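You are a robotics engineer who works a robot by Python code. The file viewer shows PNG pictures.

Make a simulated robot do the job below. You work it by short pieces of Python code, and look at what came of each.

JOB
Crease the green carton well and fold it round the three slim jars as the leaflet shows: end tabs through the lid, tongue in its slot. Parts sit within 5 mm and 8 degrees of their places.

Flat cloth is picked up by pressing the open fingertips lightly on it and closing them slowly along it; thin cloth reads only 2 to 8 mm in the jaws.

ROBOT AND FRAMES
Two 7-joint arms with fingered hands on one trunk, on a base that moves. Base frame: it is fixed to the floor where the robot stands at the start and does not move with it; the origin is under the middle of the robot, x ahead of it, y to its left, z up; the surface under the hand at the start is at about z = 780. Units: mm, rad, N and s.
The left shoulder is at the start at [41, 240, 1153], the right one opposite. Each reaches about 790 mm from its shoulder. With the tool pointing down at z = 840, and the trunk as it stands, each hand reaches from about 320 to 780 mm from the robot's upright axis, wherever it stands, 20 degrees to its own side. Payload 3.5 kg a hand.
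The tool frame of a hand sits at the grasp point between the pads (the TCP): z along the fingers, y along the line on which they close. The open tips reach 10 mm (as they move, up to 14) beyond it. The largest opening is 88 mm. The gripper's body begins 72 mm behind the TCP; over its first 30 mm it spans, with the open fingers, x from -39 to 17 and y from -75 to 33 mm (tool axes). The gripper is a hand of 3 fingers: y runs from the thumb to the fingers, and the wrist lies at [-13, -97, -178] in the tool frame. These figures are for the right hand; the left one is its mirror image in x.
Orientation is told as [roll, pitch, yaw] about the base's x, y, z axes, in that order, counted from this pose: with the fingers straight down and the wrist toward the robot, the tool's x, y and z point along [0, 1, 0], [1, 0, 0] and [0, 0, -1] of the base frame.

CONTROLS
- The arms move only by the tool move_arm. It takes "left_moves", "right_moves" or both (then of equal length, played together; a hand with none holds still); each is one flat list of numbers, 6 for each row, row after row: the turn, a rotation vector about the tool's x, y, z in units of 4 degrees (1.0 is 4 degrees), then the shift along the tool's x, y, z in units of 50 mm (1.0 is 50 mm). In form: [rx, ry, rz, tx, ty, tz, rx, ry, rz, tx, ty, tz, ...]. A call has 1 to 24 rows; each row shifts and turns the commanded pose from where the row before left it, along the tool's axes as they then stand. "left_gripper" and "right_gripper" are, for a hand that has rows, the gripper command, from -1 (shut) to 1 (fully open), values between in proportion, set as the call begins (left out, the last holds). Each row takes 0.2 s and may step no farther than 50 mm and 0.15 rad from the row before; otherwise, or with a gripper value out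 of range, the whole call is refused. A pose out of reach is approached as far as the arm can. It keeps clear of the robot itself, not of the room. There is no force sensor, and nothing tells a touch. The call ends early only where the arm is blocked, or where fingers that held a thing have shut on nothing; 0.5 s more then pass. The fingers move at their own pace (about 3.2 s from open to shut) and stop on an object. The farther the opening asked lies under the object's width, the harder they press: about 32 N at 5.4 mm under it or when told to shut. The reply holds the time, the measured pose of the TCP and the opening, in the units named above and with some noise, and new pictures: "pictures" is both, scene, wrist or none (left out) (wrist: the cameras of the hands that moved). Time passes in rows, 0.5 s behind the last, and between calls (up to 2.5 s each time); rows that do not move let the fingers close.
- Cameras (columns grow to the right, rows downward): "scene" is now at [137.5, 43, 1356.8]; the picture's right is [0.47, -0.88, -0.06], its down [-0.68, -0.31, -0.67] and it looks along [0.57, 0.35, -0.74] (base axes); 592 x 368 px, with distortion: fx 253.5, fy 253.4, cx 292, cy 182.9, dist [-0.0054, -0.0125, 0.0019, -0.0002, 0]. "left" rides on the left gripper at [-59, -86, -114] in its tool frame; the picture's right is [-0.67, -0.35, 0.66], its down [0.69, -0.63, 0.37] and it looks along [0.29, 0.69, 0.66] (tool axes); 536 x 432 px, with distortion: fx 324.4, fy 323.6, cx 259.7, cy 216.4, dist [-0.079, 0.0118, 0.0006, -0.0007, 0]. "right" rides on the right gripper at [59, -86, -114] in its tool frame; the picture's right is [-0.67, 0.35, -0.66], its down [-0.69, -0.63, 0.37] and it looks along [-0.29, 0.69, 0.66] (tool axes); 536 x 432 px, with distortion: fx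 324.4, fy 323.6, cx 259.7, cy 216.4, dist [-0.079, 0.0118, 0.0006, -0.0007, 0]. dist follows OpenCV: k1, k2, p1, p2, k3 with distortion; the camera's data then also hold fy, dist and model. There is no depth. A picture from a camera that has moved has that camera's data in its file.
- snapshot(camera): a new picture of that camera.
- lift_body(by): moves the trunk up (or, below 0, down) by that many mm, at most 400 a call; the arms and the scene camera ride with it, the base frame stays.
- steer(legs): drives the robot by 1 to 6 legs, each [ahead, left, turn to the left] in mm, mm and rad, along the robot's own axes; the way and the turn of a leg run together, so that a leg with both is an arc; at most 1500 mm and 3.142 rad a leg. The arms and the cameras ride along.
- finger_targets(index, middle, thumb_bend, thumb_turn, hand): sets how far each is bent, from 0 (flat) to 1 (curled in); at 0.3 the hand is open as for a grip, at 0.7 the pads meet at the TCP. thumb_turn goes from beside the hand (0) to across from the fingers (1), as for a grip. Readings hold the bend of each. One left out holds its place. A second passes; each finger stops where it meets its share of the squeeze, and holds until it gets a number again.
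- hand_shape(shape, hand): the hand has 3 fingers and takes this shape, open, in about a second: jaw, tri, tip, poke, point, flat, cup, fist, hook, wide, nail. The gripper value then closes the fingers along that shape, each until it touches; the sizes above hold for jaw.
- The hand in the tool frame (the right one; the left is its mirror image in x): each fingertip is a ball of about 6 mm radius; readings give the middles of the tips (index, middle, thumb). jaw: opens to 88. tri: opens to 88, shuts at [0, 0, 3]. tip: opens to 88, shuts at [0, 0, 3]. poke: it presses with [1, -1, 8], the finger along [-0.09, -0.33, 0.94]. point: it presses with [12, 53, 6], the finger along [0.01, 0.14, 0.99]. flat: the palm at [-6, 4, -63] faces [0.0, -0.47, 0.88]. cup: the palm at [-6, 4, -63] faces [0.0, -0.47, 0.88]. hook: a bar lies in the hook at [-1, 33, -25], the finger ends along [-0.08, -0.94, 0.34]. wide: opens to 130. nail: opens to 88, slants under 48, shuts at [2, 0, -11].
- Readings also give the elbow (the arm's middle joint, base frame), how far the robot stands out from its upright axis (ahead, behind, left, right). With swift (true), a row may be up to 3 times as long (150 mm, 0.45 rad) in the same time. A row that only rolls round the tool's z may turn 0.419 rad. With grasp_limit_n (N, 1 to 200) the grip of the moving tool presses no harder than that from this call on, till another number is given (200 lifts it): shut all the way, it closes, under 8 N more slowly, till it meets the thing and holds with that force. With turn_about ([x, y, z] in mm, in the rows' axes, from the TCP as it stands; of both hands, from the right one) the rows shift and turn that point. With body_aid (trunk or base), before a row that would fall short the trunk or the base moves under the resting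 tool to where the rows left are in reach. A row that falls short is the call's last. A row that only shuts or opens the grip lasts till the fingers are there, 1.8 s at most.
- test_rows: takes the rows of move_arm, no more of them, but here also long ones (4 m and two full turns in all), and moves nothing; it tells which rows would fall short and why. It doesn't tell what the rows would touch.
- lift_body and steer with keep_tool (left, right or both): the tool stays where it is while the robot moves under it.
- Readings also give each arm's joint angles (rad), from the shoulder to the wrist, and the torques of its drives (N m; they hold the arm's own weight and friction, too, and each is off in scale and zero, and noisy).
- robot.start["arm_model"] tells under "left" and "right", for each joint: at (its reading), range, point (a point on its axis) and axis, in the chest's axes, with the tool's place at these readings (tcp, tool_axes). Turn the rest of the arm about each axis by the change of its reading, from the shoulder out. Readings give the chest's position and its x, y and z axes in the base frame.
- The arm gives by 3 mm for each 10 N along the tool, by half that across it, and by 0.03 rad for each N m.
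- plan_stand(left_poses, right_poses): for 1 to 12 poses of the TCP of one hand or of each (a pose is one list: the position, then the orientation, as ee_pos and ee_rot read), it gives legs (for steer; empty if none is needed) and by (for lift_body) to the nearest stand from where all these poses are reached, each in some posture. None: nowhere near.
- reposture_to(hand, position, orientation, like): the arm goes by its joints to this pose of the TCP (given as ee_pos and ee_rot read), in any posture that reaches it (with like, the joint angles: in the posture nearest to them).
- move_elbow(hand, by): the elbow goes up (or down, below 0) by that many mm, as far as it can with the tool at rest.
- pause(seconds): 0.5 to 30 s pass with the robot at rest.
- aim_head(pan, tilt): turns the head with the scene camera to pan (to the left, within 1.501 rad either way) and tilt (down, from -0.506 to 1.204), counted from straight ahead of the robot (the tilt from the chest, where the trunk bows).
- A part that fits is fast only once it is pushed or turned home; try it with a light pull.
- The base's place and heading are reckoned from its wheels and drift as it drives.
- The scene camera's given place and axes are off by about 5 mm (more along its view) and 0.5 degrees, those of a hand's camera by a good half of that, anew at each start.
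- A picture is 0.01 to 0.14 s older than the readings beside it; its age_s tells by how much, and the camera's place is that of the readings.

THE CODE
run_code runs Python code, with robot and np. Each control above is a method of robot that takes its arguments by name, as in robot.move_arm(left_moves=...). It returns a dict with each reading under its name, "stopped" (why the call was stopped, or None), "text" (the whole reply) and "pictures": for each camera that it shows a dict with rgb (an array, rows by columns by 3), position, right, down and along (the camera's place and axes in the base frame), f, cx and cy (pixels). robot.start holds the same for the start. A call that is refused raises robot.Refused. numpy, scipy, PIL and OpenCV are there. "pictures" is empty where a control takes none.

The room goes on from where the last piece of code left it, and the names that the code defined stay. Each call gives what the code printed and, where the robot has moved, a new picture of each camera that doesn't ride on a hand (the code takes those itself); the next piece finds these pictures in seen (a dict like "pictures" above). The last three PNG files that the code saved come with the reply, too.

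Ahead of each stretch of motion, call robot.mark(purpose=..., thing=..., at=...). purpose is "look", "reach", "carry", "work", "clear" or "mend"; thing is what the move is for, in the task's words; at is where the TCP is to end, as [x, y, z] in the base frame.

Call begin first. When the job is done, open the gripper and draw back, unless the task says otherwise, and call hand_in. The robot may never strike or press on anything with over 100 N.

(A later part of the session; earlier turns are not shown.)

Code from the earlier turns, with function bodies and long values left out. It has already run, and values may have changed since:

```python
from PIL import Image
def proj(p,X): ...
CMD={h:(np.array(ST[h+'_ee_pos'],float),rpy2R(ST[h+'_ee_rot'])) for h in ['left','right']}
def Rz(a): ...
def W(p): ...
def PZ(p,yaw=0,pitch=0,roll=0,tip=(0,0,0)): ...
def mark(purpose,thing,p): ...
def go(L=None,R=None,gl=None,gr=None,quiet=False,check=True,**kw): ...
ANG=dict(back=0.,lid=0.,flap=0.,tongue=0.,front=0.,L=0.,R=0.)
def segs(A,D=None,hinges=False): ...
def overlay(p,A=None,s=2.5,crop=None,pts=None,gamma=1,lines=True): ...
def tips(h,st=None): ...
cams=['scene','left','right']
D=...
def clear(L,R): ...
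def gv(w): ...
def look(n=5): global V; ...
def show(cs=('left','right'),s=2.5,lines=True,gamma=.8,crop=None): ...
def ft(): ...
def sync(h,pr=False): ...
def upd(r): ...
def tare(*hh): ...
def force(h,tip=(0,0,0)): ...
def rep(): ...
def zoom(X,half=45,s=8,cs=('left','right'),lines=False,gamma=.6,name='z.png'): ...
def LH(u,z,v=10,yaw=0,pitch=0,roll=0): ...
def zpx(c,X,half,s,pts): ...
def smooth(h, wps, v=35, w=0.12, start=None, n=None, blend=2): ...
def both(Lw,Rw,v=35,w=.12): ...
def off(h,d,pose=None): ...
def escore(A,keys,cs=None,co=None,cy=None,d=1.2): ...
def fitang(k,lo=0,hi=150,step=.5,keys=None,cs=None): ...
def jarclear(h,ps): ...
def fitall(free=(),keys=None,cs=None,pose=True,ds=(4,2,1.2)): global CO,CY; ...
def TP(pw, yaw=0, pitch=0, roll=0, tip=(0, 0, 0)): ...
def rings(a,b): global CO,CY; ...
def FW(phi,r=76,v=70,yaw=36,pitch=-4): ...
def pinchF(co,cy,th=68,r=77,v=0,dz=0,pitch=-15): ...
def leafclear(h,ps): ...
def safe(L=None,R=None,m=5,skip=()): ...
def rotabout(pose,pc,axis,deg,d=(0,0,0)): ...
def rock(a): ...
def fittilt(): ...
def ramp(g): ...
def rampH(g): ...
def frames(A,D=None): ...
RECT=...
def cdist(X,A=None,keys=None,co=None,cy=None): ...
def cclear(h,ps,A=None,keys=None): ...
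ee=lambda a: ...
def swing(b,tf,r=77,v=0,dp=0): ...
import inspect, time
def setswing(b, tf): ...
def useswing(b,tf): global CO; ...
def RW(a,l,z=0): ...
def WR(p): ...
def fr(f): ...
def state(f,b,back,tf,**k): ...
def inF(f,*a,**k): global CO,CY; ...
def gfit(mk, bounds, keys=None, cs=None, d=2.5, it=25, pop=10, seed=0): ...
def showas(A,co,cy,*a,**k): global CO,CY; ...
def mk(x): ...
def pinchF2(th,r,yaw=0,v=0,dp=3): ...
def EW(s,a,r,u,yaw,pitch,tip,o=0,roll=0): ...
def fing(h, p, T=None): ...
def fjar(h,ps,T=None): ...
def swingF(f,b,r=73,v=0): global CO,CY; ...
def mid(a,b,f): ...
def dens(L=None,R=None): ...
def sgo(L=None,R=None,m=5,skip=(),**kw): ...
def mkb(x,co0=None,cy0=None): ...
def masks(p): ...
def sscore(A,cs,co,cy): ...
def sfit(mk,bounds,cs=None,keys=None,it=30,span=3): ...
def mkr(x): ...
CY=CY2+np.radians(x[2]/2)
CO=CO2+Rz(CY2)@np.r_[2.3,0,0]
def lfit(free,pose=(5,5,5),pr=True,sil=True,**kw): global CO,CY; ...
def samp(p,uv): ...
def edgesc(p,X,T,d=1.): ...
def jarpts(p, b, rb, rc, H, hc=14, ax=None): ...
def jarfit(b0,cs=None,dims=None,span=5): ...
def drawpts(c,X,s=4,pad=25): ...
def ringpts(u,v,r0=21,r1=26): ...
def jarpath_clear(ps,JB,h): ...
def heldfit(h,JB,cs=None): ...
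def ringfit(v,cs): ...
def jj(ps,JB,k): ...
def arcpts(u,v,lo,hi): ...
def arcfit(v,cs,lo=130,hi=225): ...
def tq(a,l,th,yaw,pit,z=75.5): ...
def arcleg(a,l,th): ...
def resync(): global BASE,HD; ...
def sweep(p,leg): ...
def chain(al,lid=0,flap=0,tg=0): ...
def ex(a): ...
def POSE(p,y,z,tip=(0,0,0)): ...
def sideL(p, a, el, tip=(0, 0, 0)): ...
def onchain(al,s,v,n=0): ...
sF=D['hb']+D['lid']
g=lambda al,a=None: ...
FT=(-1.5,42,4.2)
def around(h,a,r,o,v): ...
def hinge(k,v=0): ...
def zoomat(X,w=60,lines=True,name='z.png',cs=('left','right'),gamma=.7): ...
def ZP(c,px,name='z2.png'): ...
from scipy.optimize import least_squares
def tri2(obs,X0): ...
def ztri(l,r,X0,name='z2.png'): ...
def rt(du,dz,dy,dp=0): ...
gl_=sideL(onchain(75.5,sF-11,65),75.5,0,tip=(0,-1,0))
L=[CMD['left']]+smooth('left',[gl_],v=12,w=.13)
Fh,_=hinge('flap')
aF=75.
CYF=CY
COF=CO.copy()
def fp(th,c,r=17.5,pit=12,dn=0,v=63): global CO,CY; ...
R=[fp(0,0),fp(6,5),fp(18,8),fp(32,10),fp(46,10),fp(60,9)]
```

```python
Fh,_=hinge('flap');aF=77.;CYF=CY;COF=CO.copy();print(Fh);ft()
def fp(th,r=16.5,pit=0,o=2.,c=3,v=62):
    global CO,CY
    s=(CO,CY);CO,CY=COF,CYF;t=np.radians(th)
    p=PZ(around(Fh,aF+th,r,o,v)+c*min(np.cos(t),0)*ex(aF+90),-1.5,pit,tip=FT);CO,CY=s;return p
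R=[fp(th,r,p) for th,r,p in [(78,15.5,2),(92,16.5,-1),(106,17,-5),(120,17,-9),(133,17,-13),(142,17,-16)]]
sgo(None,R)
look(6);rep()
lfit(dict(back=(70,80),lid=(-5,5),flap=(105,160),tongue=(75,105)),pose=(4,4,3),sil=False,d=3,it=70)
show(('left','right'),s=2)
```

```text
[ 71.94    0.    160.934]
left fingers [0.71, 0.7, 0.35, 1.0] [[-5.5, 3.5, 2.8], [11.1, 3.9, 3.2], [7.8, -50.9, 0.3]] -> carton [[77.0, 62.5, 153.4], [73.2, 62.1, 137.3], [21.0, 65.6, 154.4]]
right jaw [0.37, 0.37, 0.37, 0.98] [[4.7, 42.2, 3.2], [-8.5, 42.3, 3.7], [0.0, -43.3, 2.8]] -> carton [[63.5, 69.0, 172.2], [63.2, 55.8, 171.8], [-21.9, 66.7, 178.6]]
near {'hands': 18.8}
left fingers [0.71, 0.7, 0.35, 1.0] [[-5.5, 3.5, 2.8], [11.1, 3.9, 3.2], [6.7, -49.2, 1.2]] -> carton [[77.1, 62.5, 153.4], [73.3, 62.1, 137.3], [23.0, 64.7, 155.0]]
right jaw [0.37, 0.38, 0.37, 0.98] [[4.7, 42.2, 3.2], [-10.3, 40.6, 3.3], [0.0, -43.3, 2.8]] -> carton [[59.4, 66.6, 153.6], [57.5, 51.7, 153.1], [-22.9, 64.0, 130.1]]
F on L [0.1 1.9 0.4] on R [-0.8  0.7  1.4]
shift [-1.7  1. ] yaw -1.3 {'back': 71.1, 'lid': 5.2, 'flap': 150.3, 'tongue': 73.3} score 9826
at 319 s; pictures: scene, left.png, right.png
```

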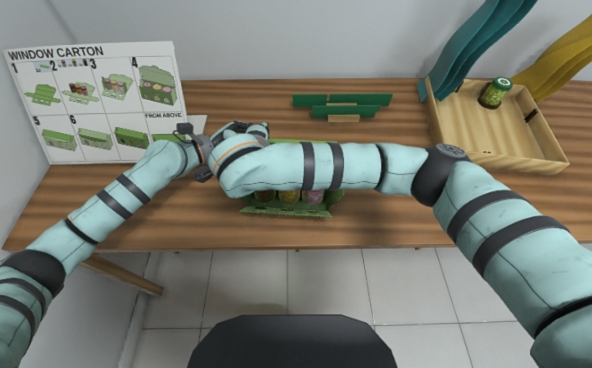

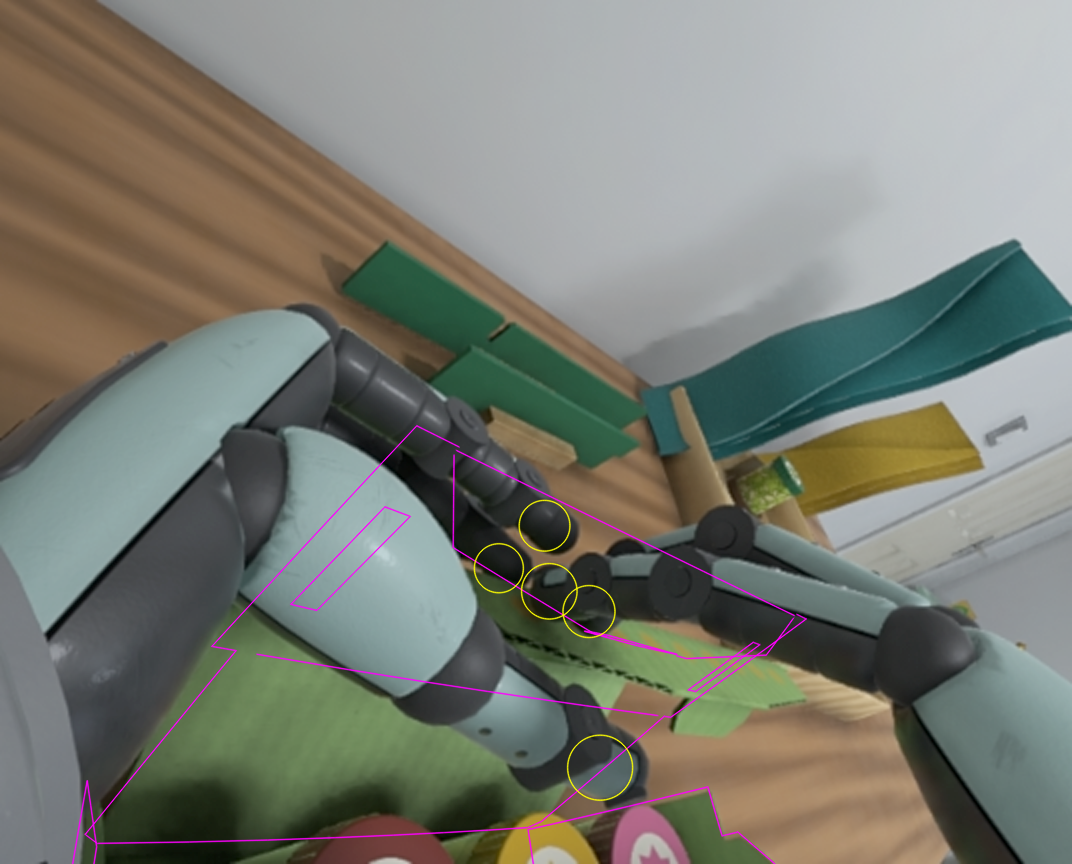

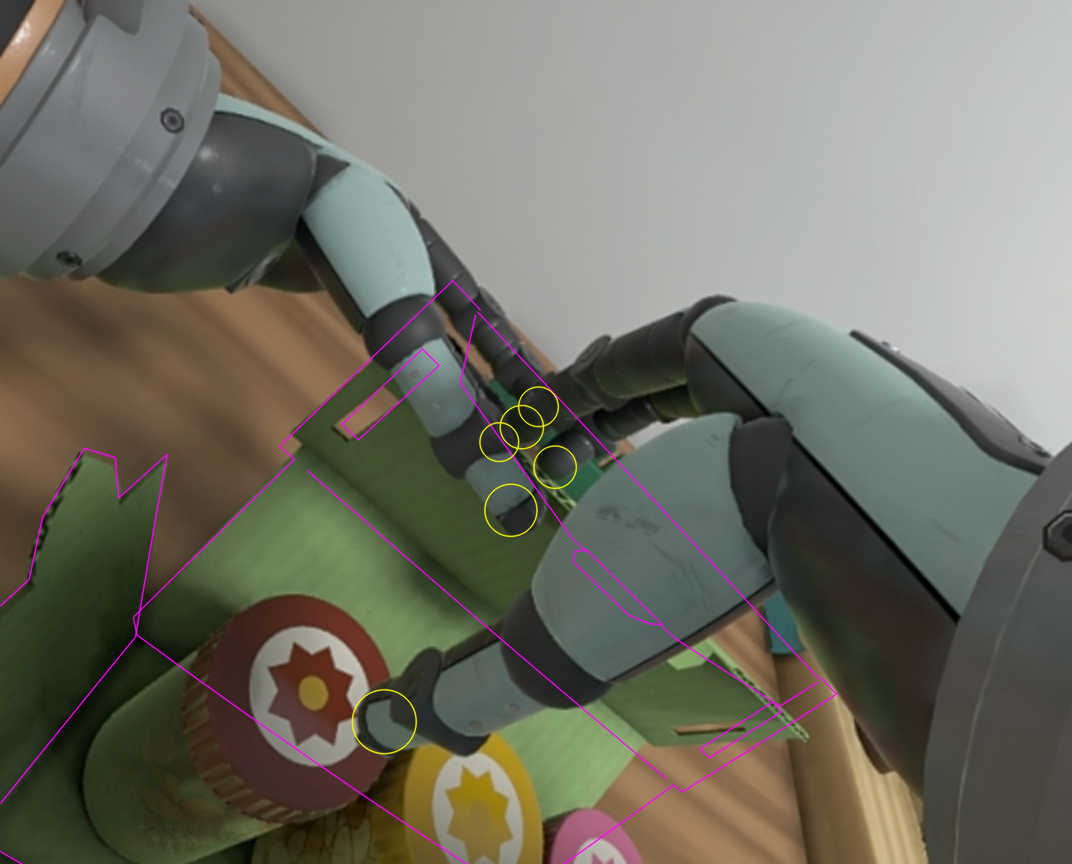

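```python
CO,CY=COF.copy(),CYF
lfit(dict(back=(45,68),lid=(25,70),flap=(30,100),tongue=(75,100)),pose=(3,3,1.5),sil=True,it=60,span=4)
for k in ('lid','flap','tongue'): print(k,hinge(k))
ft();show(('scene','left','right'),s=2)
```

```text
shift [-2.2 -1. ] yaw -0.3 {'back': 52.0, 'lid': 55.4, 'flap': 45.9, 'tongue': 74.9} score 13640
lid (array([90.456,  0.   , 70.931]), np.float64(107.43631341851325))
flap (array([ 67.914,   0.   , 142.703]), np.float64(153.35775191034128))
tongue (array([ 42.949,   0.   , 155.227]), np.float64(228.2750610378813))
left fingers [0.71, 0.7, 0.35, 1.0] [[-5.5, 3.5, 2.8], [11.1, 3.9, 3.2], [6.7, -49.2, 1.2]] -> carton [[78.9, 63.9, 153.4], [75.0, 63.5, 137.3], [24.8, 65.8, 155.0]]
right jaw [0.37, 0.38, 0.37, 0.98] [[4.7, 42.2, 3.2], [-10.3, 40.6, 3.3], [0.0, -43.3, 2.8]] -> carton [[61.2, 68.0, 153.6], [59.4, 53.0, 153.1], [-21.1, 64.8, 130.1]]
at 319 s; pictures: scene.png, left.png, right.png
```

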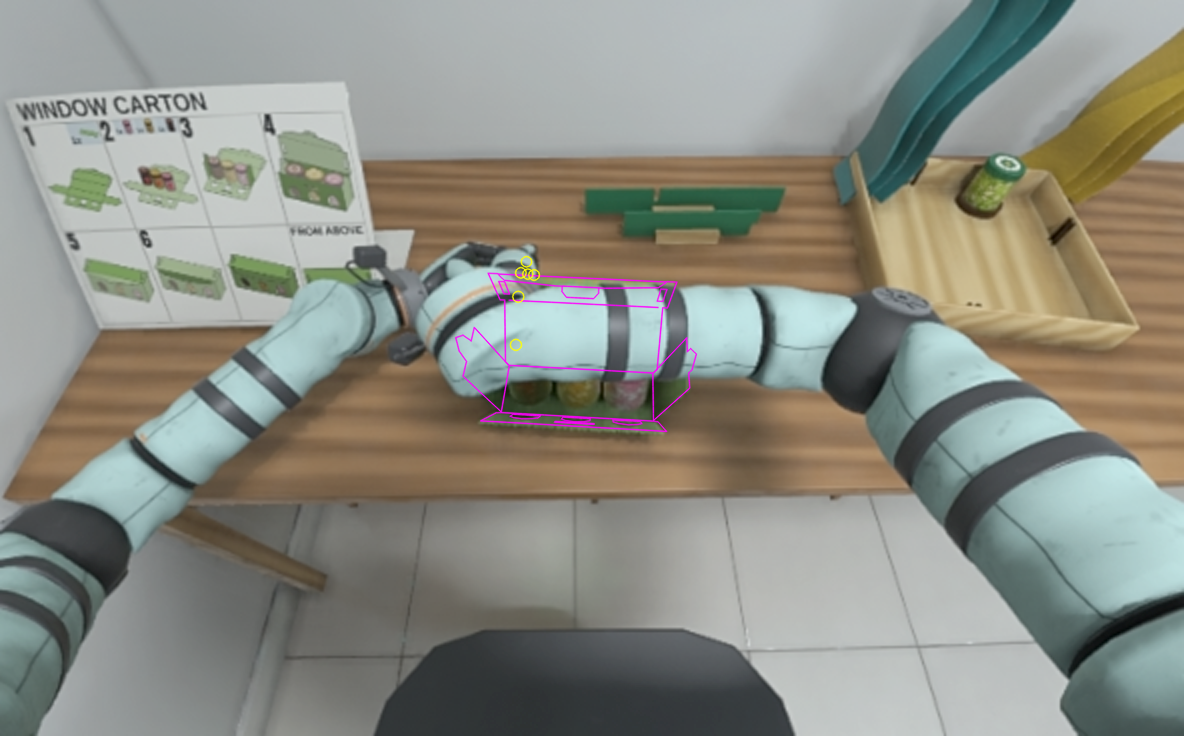

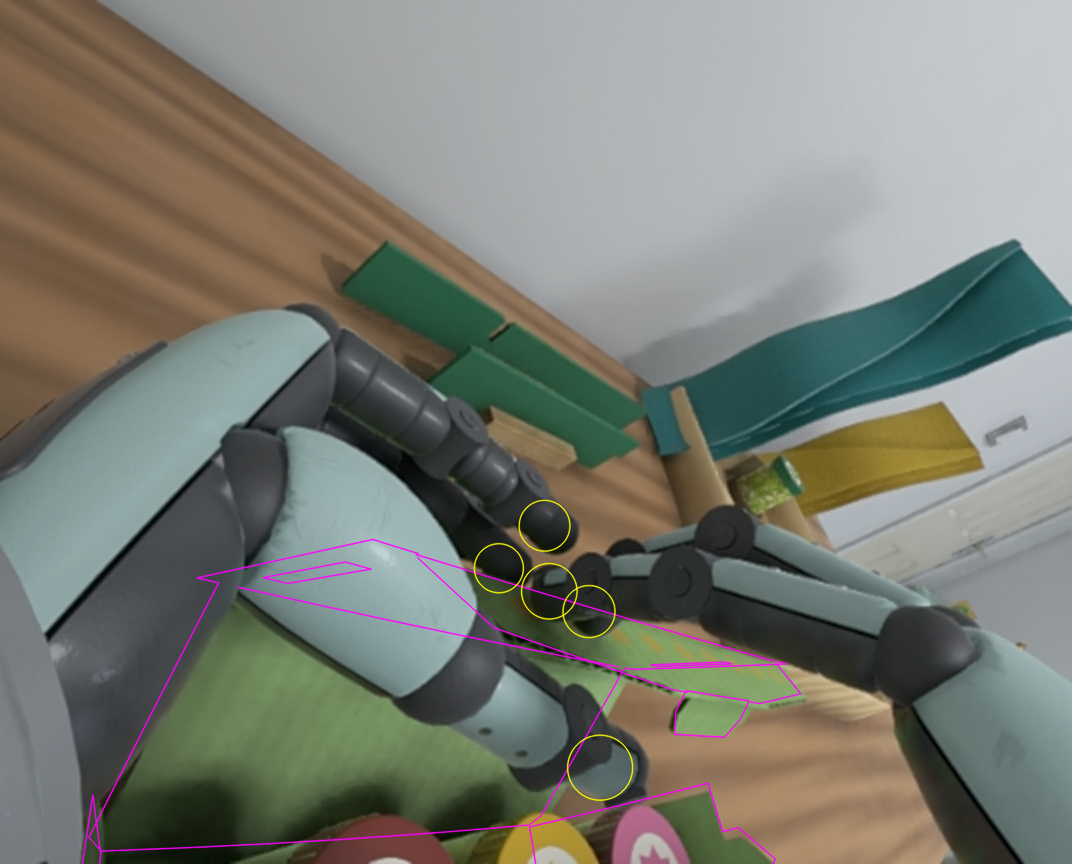

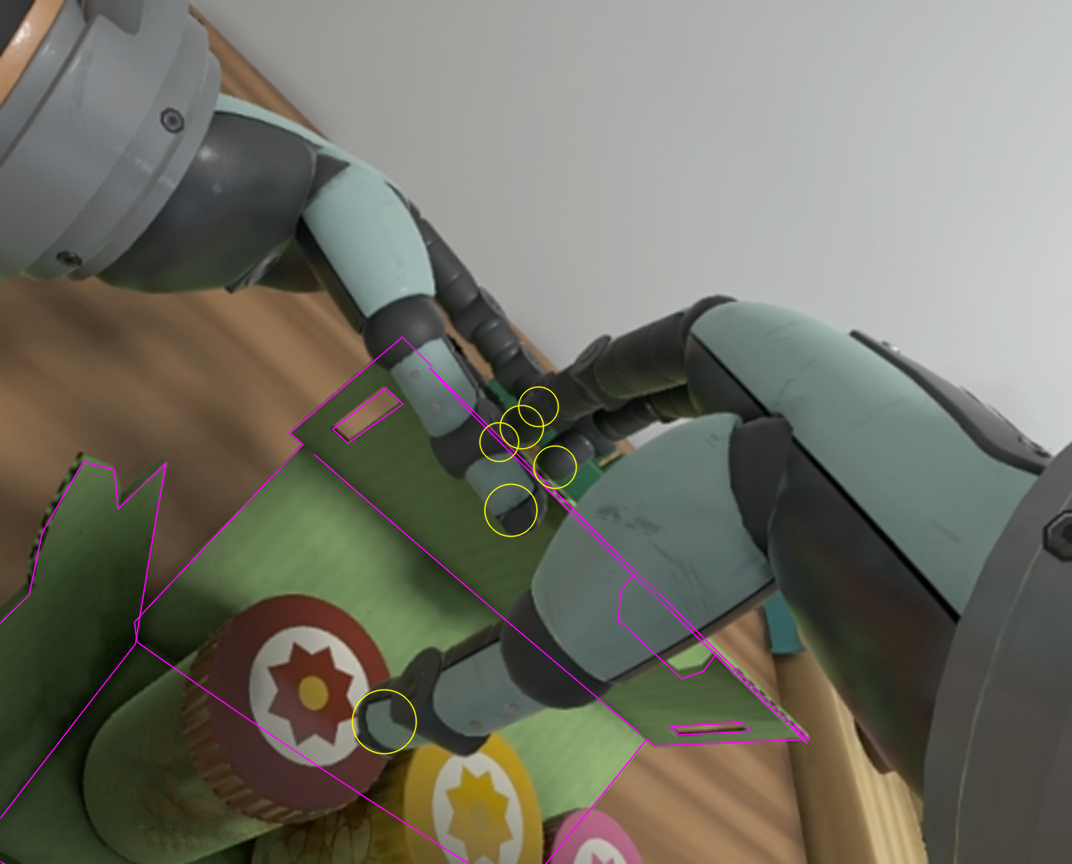

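```python
T,aT=hinge('tongue')
zoomat(W(T),90);zoomat(W(T),90,lines=False,name='z2.png')
```

```text
at 319 s; pictures: z.png, z2.png
```

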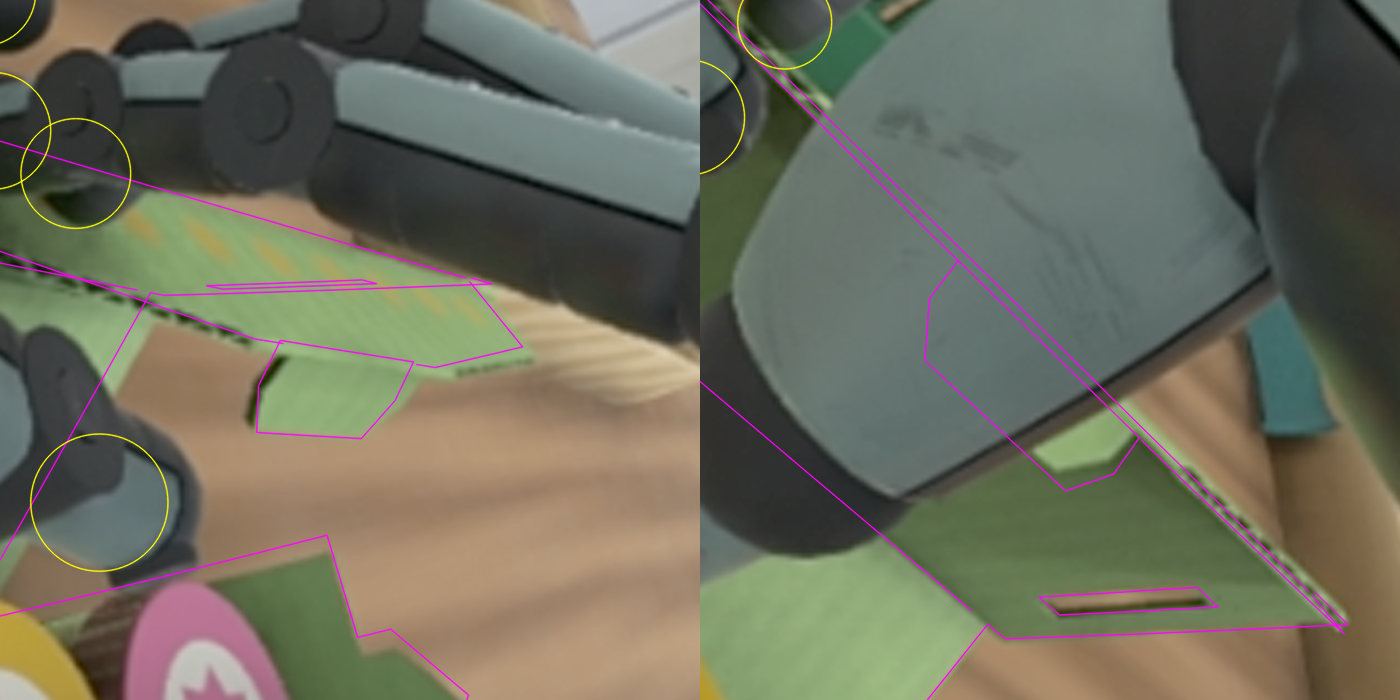

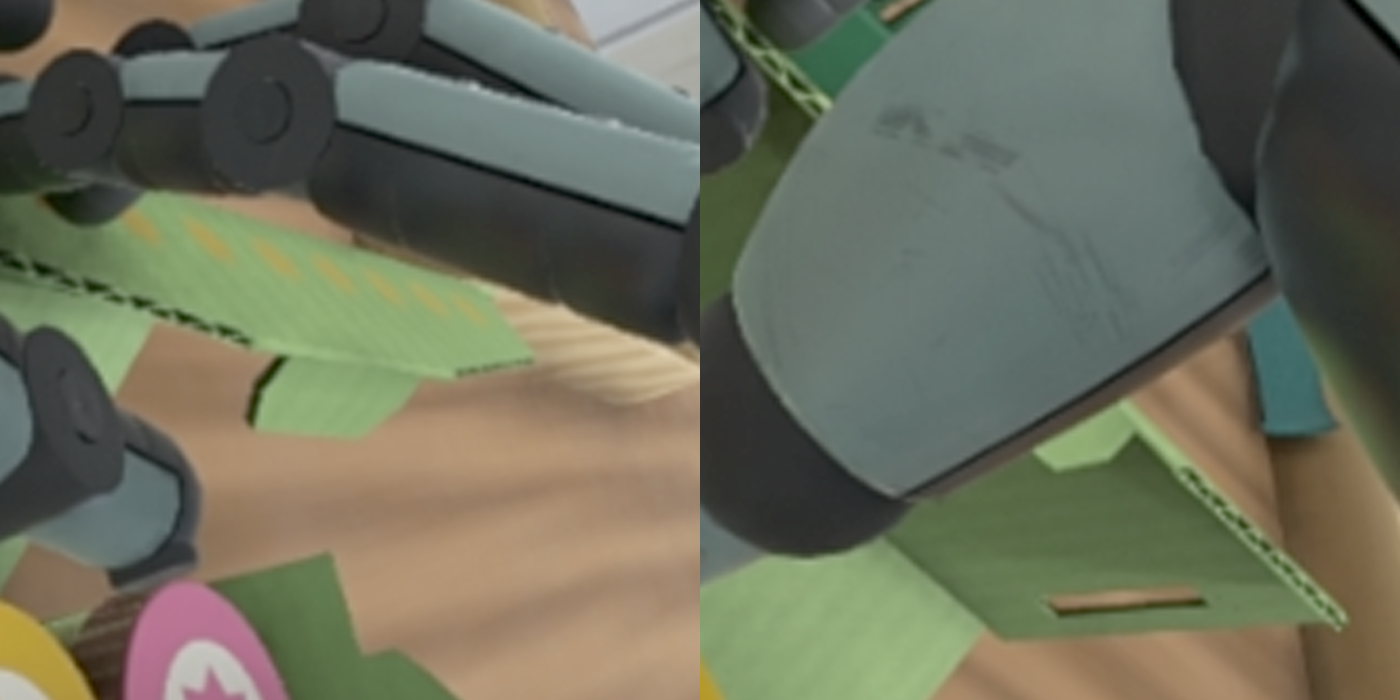

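```python
CO,CY=COF+Rz(CYF)@np.array([-1.5,-.5,0]),CYF
ML=(11,3.9,3.2)
def Lsup(al,ph,d,a=65,o=6.5,v=62):
    P,A=chain(al,ph);return sideL(around(P[2],A[1],-d,o,v),a,0,tip=ML)
def Rpush(al,ph,th,r,o,pit,v=62):
    P,A=chain(al,ph,th);return PZ(around(P[2],A[2],r,o,v),-1,pit,tip=FT)
L=smooth('left',[Lsup(52,55,35,70,9),Lsup(52,50,66,65,9),Lsup(57,33,68,65,6.5)],n=7)
R=[CMD['right']]*2+smooth('right',[Rpush(53,45,46,16,7,-6),Rpush(57,33,45,24,14,4)],n=5)
print(clear(L,R),cclear('left',L,keys=['L']),fjar('left',L))
mark('mend','green carton: back up the lid crease, which gave way',L[-1][0])
sgo(L,R)
look(6);tare();ft()
lfit(dict(back=(50,63),lid=(22,45),flap=(32,58),tongue=(75,100)),pose=(2,2,1),sil=False,d=2.5,it=70)
for k in ('lid','flap','tongue'): print(k,hinge(k))
show(('left','right'),s=2)
```

```text
(19.9, 0, [7, 13]) {} {'yellow': (51, 6), 'pink': (103, 6), 'red': (25, 6)}
near {'hands': 19.9, 'lred': 35}
left fingers [0.71, 0.7, 0.35, 1.0] [[-5.5, 3.5, 2.8], [11.1, 3.9, 3.2], [6.7, -49.2, 1.2]] -> carton [[95.8, 61.9, 97.1], [89.2, 61.5, 81.9], [42.9, 63.5, 108.3]]
right jaw [0.37, 0.37, 0.37, 0.98] [[4.7, 42.1, 4.3], [-8.8, 41.5, 3.2], [0.0, -43.3, 2.8]] -> carton [[76.5, 67.3, 178.6], [75.8, 53.8, 179.7], [-8.6, 64.0, 186.2]]
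shift [0.4 1.2] yaw -0.8 {'back': 62.9, 'lid': 23.6, 'flap': 38.5, 'tongue': 98.3} score 17414
lid (array([76.207,  0.   , 80.016]), np.float64(86.49575638742489))
flap (array([ 80.805,   0.   , 155.104]), np.float64(125.00058976161455))
tongue (array([ 64.784,   0.   , 177.984]), np.float64(223.30914538596588))
at 321 s; pictures: scene, left.png, right.png
```

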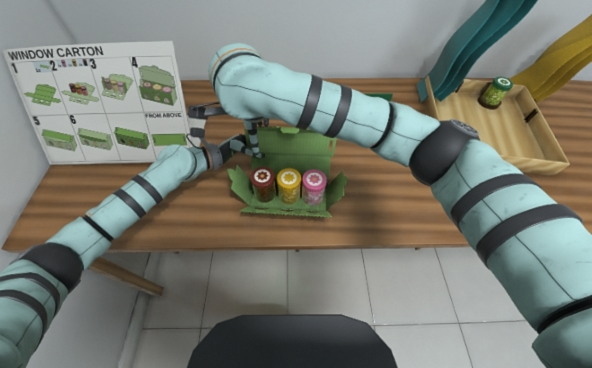

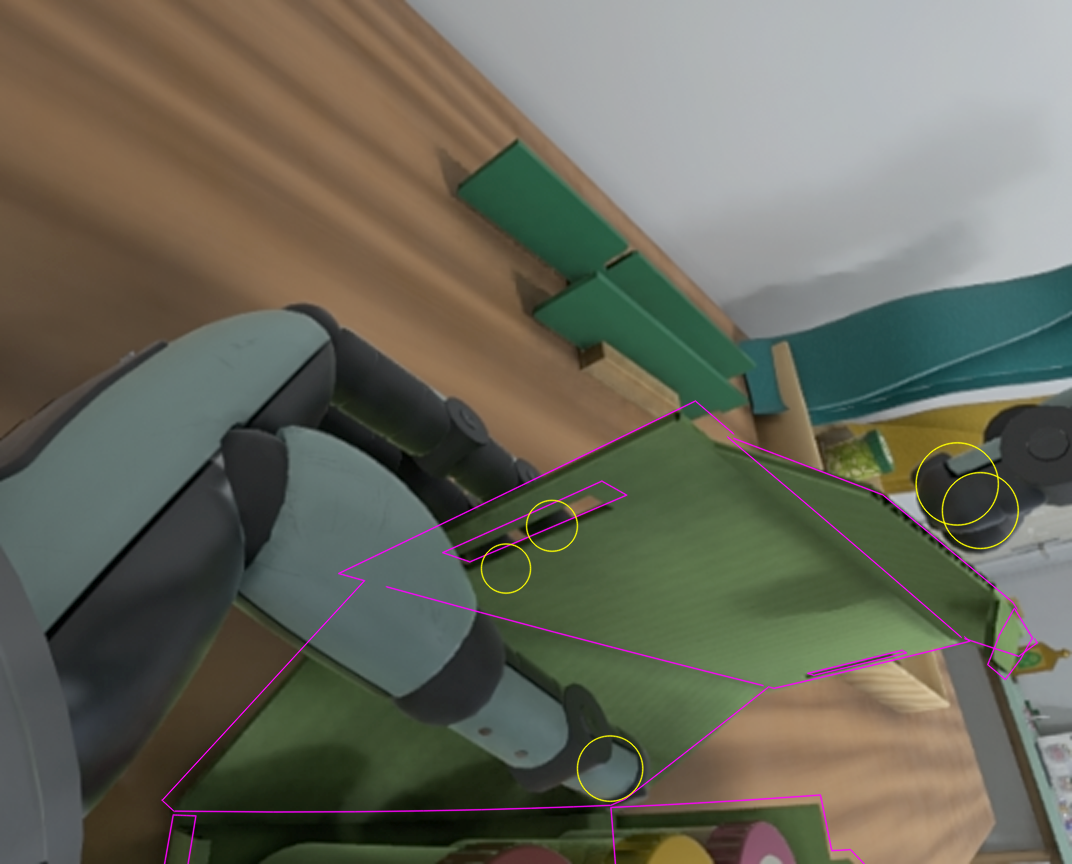

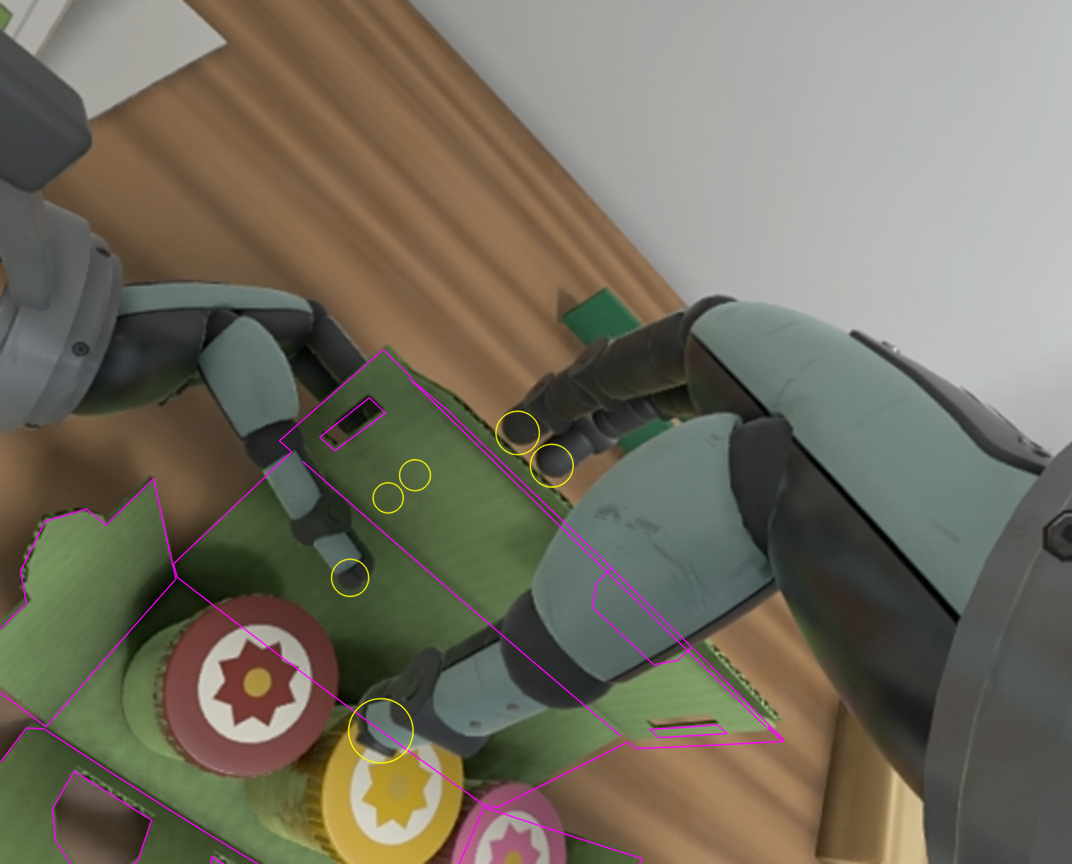

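```python
def mpts(A,keys=None,step=3,N=None):
    X=[];T=[];K=[];S=[s for s in segs(A,hinges=True)];n0=len(list(segs(A)));NN=[]
    for i,(k,a,b) in enumerate(S):
        l=np.linalg.norm(b-a);n=N[i] if N else (max(1,int(l/step)) if l>2 else 0);NN.append(n)
        if n: X.append(a+(b-a)*((np.arange(n)+.5)/n)[:,None]);T.append(np.tile((b-a)/l,(n,1)));K+=[k]*n
    return np.vstack(X),np.vstack(T),np.array(K),NN
def visible(X,cam,A):
    f=frames(A);ok=np.ones(len(X),bool);d=cam-X;L_=np.linalg.norm(d,axis=1);d=d/L_[:,None]
    for k,rs in RECT.items():
        o,e,t=f[k];n=np.cross(e,t);s=((o-X)@n)/(d@n+1e-12);H=X+d*s[:,None]-o
        for a,b,w in rs: ok&=~((s>2.5)&(s<L_)&(H@e>a-.5)&(H@e<b+.5)&(np.abs(H@t)<w+.5))
    for v in (-62,0,62):
        for s in np.arange(2,150,3.):
            H=X+d*s;ok&=~((np.hypot(H[:,0]-3.5,H[:,1]-v)<29)&(H[:,2]<83))
    return ok
def isg(q): return (q[:,1]>q[:,0]*1.04)&(q[:,1]>q[:,2]*1.25)&(q[:,0]>q[:,2]*.95)
COFF={}
def icp(free,cs=None,ks=(10,7,5,3,2),camoff=2.,pose=True,pr=True,dims=(),sig=None):
    global CO,CY
    cs=list(cs or cams);free=list(free);dims=list(dims);nf=len(free);nd=len(dims);co0,cy0,A0=CO.copy(),CY,dict(ANG);D0={k:D[k] for k in dims}
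    x=np.r_[0,0,0,[ANG[k] for k in free],np.zeros(nd),np.zeros(3*len(cs))].astype(float);xi=x.copy()
    def st(x):
        for k,v in zip(dims,x[3+nf:]): D[k]=D0[k]+v
        return {**A0,**dict(zip(free,map(float,x[3:])))},co0+Rz(cy0)@np.r_[x[:2],0],cy0+np.radians(x[2])
    sg=np.r_[[20,20,10] if pose else [.01]*3,[(sig or {}).get(k,30) for k in free],[3]*nd,[camoff]*(3*len(cs))]
    for kk in ks:
        A,co,cy=st(x);X,T,K,N=mpts(A);M=[]
        for j,c in enumerate(cs):
            p=V[c];o=x[3+nf+nd+3*j:][:3];Xw=(X+o)@Rz(cy).T+co;uv=proj(p,Xw);t=proj(p,Xw+T@Rz(cy).T)-uv;ln=np.linalg.norm(t,axis=1)+1e-9;n=np.c_[-t[:,1],t[:,0]]/ln[:,None]
            H_,W_=p['rgb'].shape[:2];I=np.where((uv>3).all(1)&(uv[:,0]<W_-4)&(uv[:,1]<H_-4)&visible(X,(p['position']-co)@Rz(cy)-o,A))[0]
            if not len(I): continue
            k_=kk if c!='scene' else max(1.5,kk/3);ss=np.arange(-k_,k_+.01,.25);G=[]
            for s in ss:
                a,b=samp(p,uv[I]+(s+1)*n[I]),samp(p,uv[I]+(s-1)*n[I]);a2,b2=samp(p,uv[I]+(s+2)*n[I]),samp(p,uv[I]+(s-2)*n[I])
                ch=lambda q:(q[:,1]-q[:,0])/(q.sum(1)+15)
                G.append((np.linalg.norm(a-b,axis=1)*.5+350*np.abs(ch(a)-ch(b)))*(isg(a2)|isg(b2))*np.exp(-.5*(s/k_)**2))
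            G=np.array(G);bi=G.argmax(0);g=G.max(0);keep=g>12;I=I[keep]
            M.append((j,c,I,uv[I]+ss[bi[keep]][:,None]*n[I],n[I],np.sqrt(np.minimum(g[keep],40)/40*np.minimum(ln[I]*3,3)/3)))
        def res(x):
            A,co,cy=st(x);X=mpts(A,N=N)[0];r=[]
            for j,c,I,q,n,w in M:
                if len(I):
                    e=((proj(V[c],(X[I]+x[3+nf+nd+3*j:][:3])@Rz(cy).T+co)-q)*n).sum(1);s=max(.8,kk/3);r.append(w*np.sign(e)*s*np.sqrt(np.log1p((e/s)**2)))
            return np.concatenate(r+[(x-xi)/sg*3])
        x=least_squares(res,x,diff_step=None,x_scale=1.,max_nfev=12).x
    A,CO,CY=st(x);ANG.update(A)
    for j,c in enumerate(cs): COFF[c]=x[3+nf+nd+3*j:][:3].copy()
    if pr: print('icp shift',x[:3].round(1),{k:round(ANG[k],1) for k in free},{k:round(D[k],1) for k in dims},{c:COFF[c].round(1).tolist() for c in cs},[len(m[2]) for m in M])
def show2(cs=('left','right'),s=2,gamma=.75):
    global CO
    for c in cs:
        o=CO.copy();CO=CO+Rz(CY)@COFF.get(c,np.zeros(3))
        Image.fromarray(overlay(V[c],pts=np.r_[tips('left'),tips('right')],s=s,gamma=gamma)).save(c+'.png');CO=o
ANG.update(back=58,lid=28,tongue=88)
t=time.time();icp(['back','lid','flap','tongue','L','R','front'],ks=(14,12,10,7,5,3,2));print(time.time()-t)
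show2();ft()
for k in ('lid','flap','tongue'): print(k,hinge(k))
```

```text
icp shift [-1.4 -0.4  0.1] {'back': 61.1, 'lid': 24.2, 'flap': 34.0, 'tongue': 91.5, 'L': 67.8, 'R': 68.3, 'front': 54.0} {} {'scene': [-0.6, 0.7, -0.7], 'left': [-2.0, -1.3, -1.1], 'right': [2.6, 0.6, -0.7]} [730, 329, 377]
5.435170650482178
left fingers [0.71, 0.7, 0.35, 1.0] [[-5.5, 3.5, 2.8], [11.1, 3.9, 3.2], [6.7, -49.2, 1.2]] -> carton [[96.1, 62.3, 97.1], [89.5, 61.8, 81.9], [43.1, 63.2, 108.3]]
right jaw [0.37, 0.37, 0.37, 0.98] [[4.7, 42.1, 4.3], [-8.8, 41.5, 3.2], [0.0, -43.3, 2.8]] -> carton [[76.7, 67.4, 178.6], [76.1, 53.9, 179.7], [-8.4, 63.0, 186.2]]
lid (array([78.7  ,  0.   , 78.692]), np.float64(85.27515613298853))
flap (array([ 84.897,   0.   , 153.665]), np.float64(119.30383911453379))
tongue (array([ 71.226,   0.   , 178.022]), np.float64(210.77764732267275))
at 321 s; pictures: left.png, right.png
```

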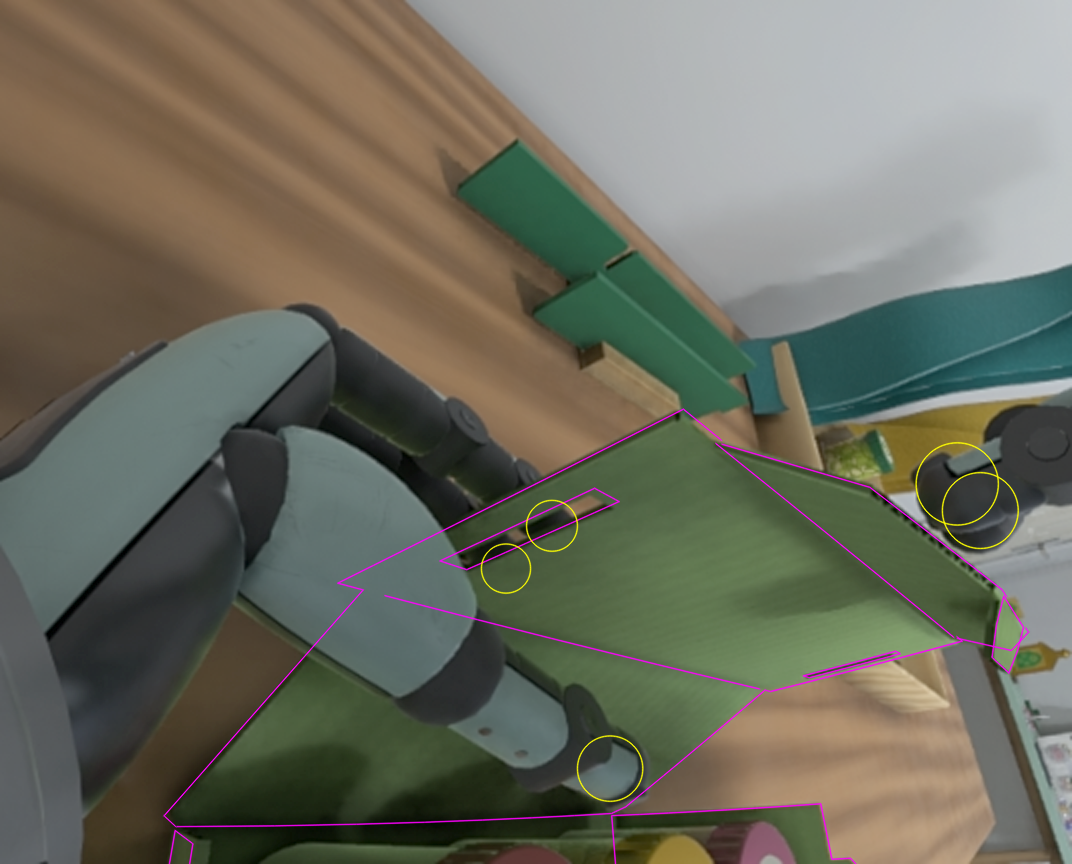

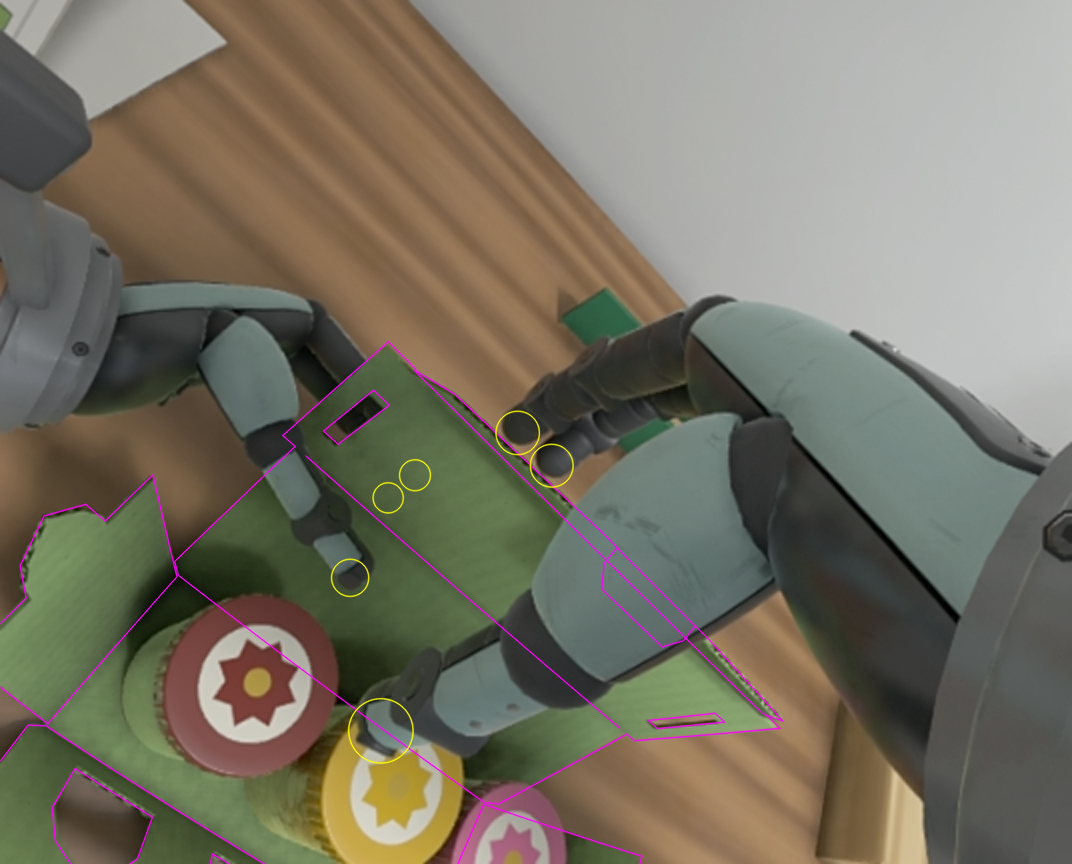

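```python
def Redge(al,ph,th,pit,dn=2.,r0=23,du=0):
    P,A=chain(al,ph,th);a=A[2]
    if a<168: q=around(P[2],a,r0,0,61)+5.5*ex(78)
    else: q=around(P[2],a,r0-5.5*np.radians(a-168),5.5,61)
    return PZ(q+[du,0,-dn],0,pit,tip=FT)
L=[Lsup(60,26,68,65,7.5)]
R=[Redge(60.5,25,34,4,0,du=-.5)]+[Redge(60,26,th,4,dn,du=-.5) for th,dn in [(44,1.5),(57,2),(71,2.5),(85,2.5),(99,2.5),(112,2.5),(122,2.5)]]
mark('work','green carton: crease the flap',R[-1][0])
sgo(L,R)
look(6);rep()
ANG.update(back=59,lid=27,flap=118)
icp(['back','lid','flap','tongue'],ks=(20,14,10,7,5,3,2),sig={'tongue':3})
show2()
for k in ('lid','flap','tongue'): print(k,hinge(k))
```

```text
near {'lred': 35}
left fingers [0.71, 0.7, 0.35, 1.0] [[-5.5, 3.5, 2.8], [11.1, 3.9, 3.2], [6.7, -49.2, 1.2]] -> carton [[94.2, 62.9, 99.9], [87.5, 62.5, 84.7], [41.2, 64.3, 111.0]]
right jaw [0.37, 0.37, 0.37, 0.98] [[4.9, 41.2, 2.9], [-8.8, 41.5, 3.2], [0.0, -43.3, 2.8]] -> carton [[64.7, 67.5, 146.7], [65.1, 53.8, 146.5], [-19.6, 62.2, 152.7]]
F on L [-0.4 -0.2 -0.4] on R [ 1.6  0.6 -0. ]
icp shift [-2.7  1.1 -0.3] {'back': 64.0, 'lid': 13.0, 'flap': 171.3, 'tongue': 91.5} {} {'scene': [0.6, 0.1, -0.0], 'left': [-3.8, 1.0, 3.5], 'right': [3.2, -1.0, -1.4]} [575, 224, 325]
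lid (array([74.771,  0.   , 80.734]), np.float64(77.00338004766675))
flap (array([ 91.689,   0.   , 154.035]), np.float64(248.25867390436673))
tongue (array([ 81.343,   0.   , 128.091]), np.float64(339.73248211250575))
at 323 s; pictures: scene, left.png, right.png
```

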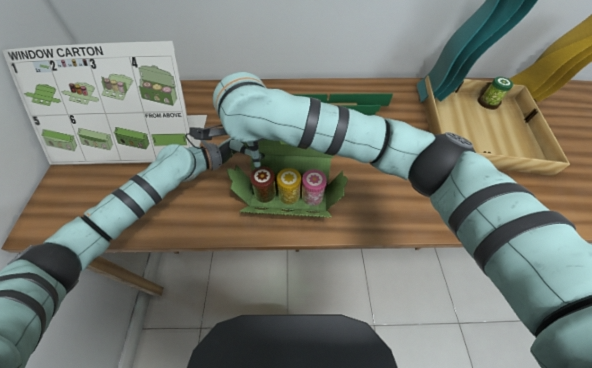

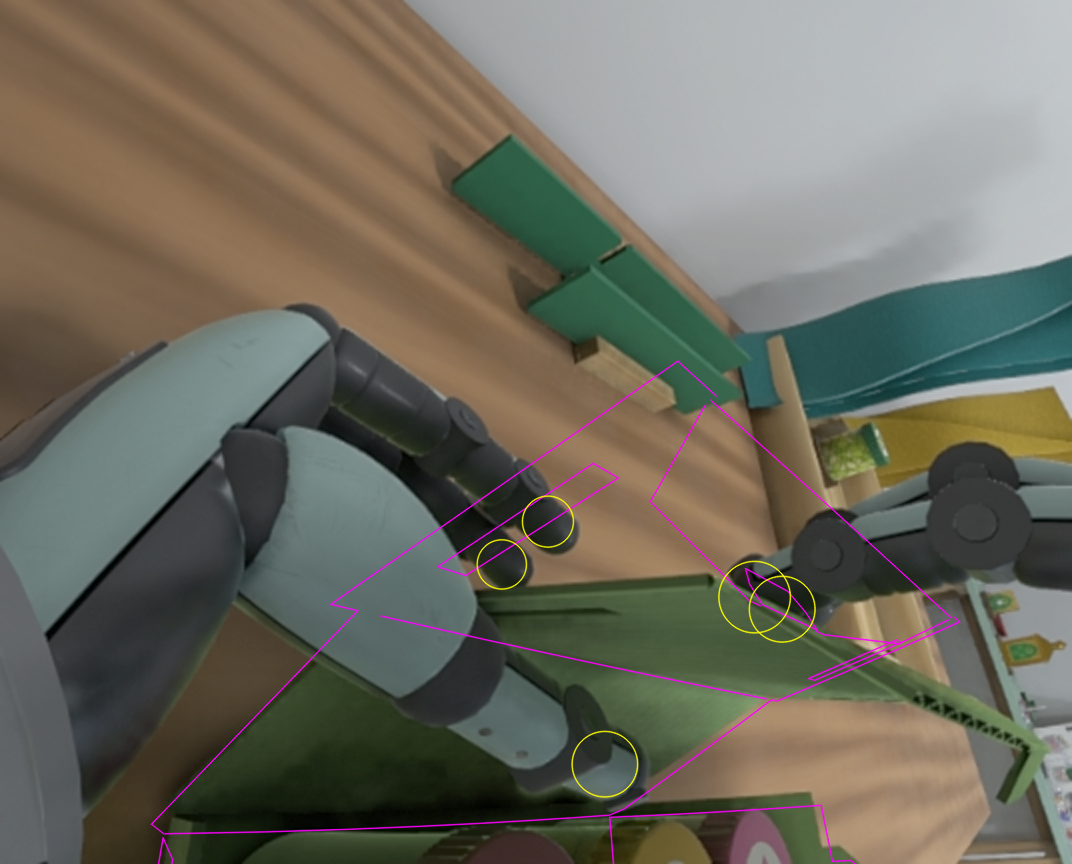

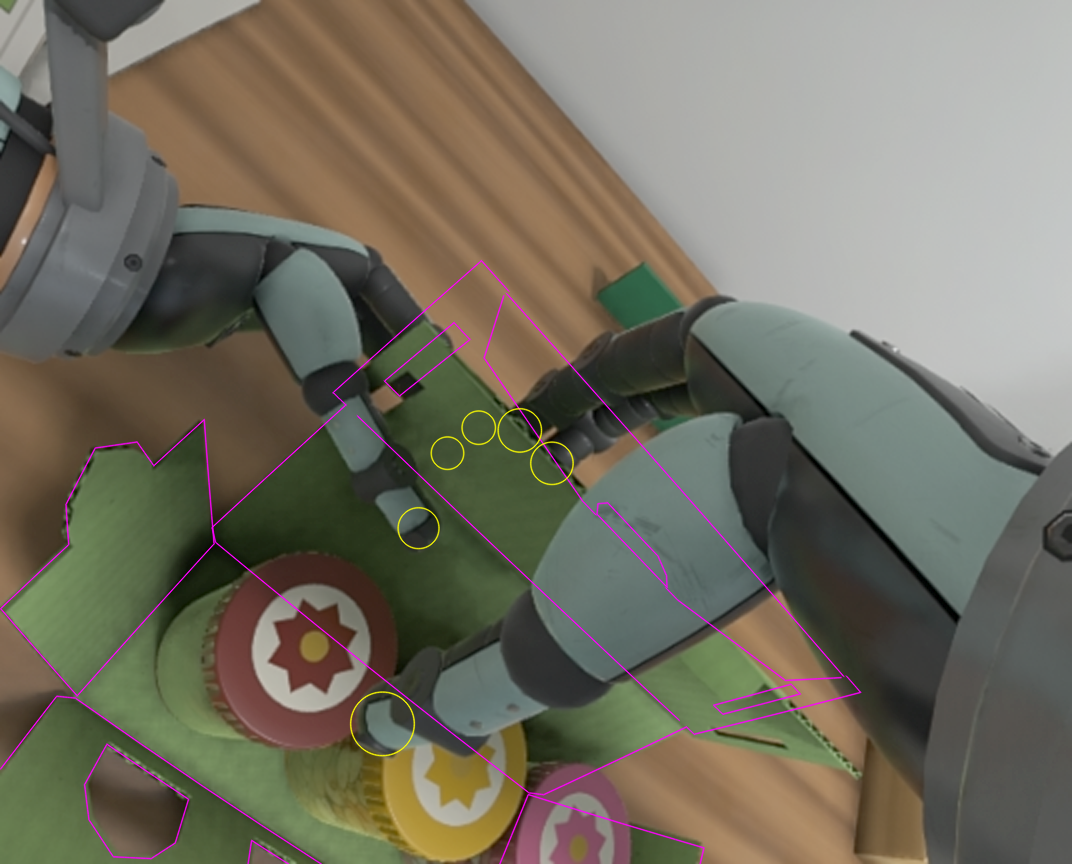

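```python
CO,CY=COF+Rz(CYF)@np.array([-2.3,.3,0]),CYF-np.radians(.7)
def Lpin(al,ph,d,v=65,a=None):
    P,A=chain(al,ph);return sideL(around(P[2],A[1],-d,0,v),a or A[1],0,tip=(0,-1,0))
L=[CMD['left']]+smooth('left',[Lpin(58,32,33)],n=6)
R=smooth('right',[PZ([78,61,165],0,4,tip=FT),Rpush(58,32,34,17,12,6)],n=5)
print(clear(L,R))
mark('mend','green carton: pinch the lid for creasing the flap',L[-1][0])
sgo(L,R)
go([L[-1]]*5,None,gl=-1,grasp_limit_n=30,quiet=True)
look(6);tare();ft()
ANG.update(back=58,lid=32,flap=34,tongue=91)
icp(['back','lid','flap','tongue'],ks=(12,10,7,5,3,2),sig={'tongue':3})
show2()
for k in ('lid','flap','tongue'): print(k,hinge(k))
```

```text
(55.5, 0, [7, 13])
near {'lred': 33}
left jaw [0.71, 0.71, 0.6, 1.0] [[-5.1, 2.2, 3.3], [8.9, 2.3, 2.1], [0.1, -19.1, 2.6]] -> carton [[86.8, 59.8, 123.4], [86.9, 60.9, 109.4], [65.5, 60.5, 118.3]]
right jaw [0.37, 0.37, 0.37, 0.98] [[4.5, 42.1, 4.8], [-9.8, 42.4, 3.1], [0.0, -43.3, 2.8]] -> carton [[83.7, 68.2, 172.0], [84.0, 53.9, 173.7], [-1.0, 65.1, 183.1]]
icp shift [-1.  -0.2 -0. ] {'back': 61.7, 'lid': 24.5, 'flap': 34.7, 'tongue': 90.1} {} {'scene': [-0.1, 0.8, -0.3], 'left': [-1.6, -1.6, 0.9], 'right': [1.6, 0.9, -0.4]} [746, 242, 390]
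lid (array([77.878,  0.   , 79.14 ]), np.float64(86.24138909761587))
flap (array([ 82.81 ,   0.   , 154.207]), np.float64(120.8939756489201))
tongue (array([ 68.469,   0.   , 178.175]), np.float64(211.03692074345435))
at 327 s; pictures: scene, left.png, right.png
```

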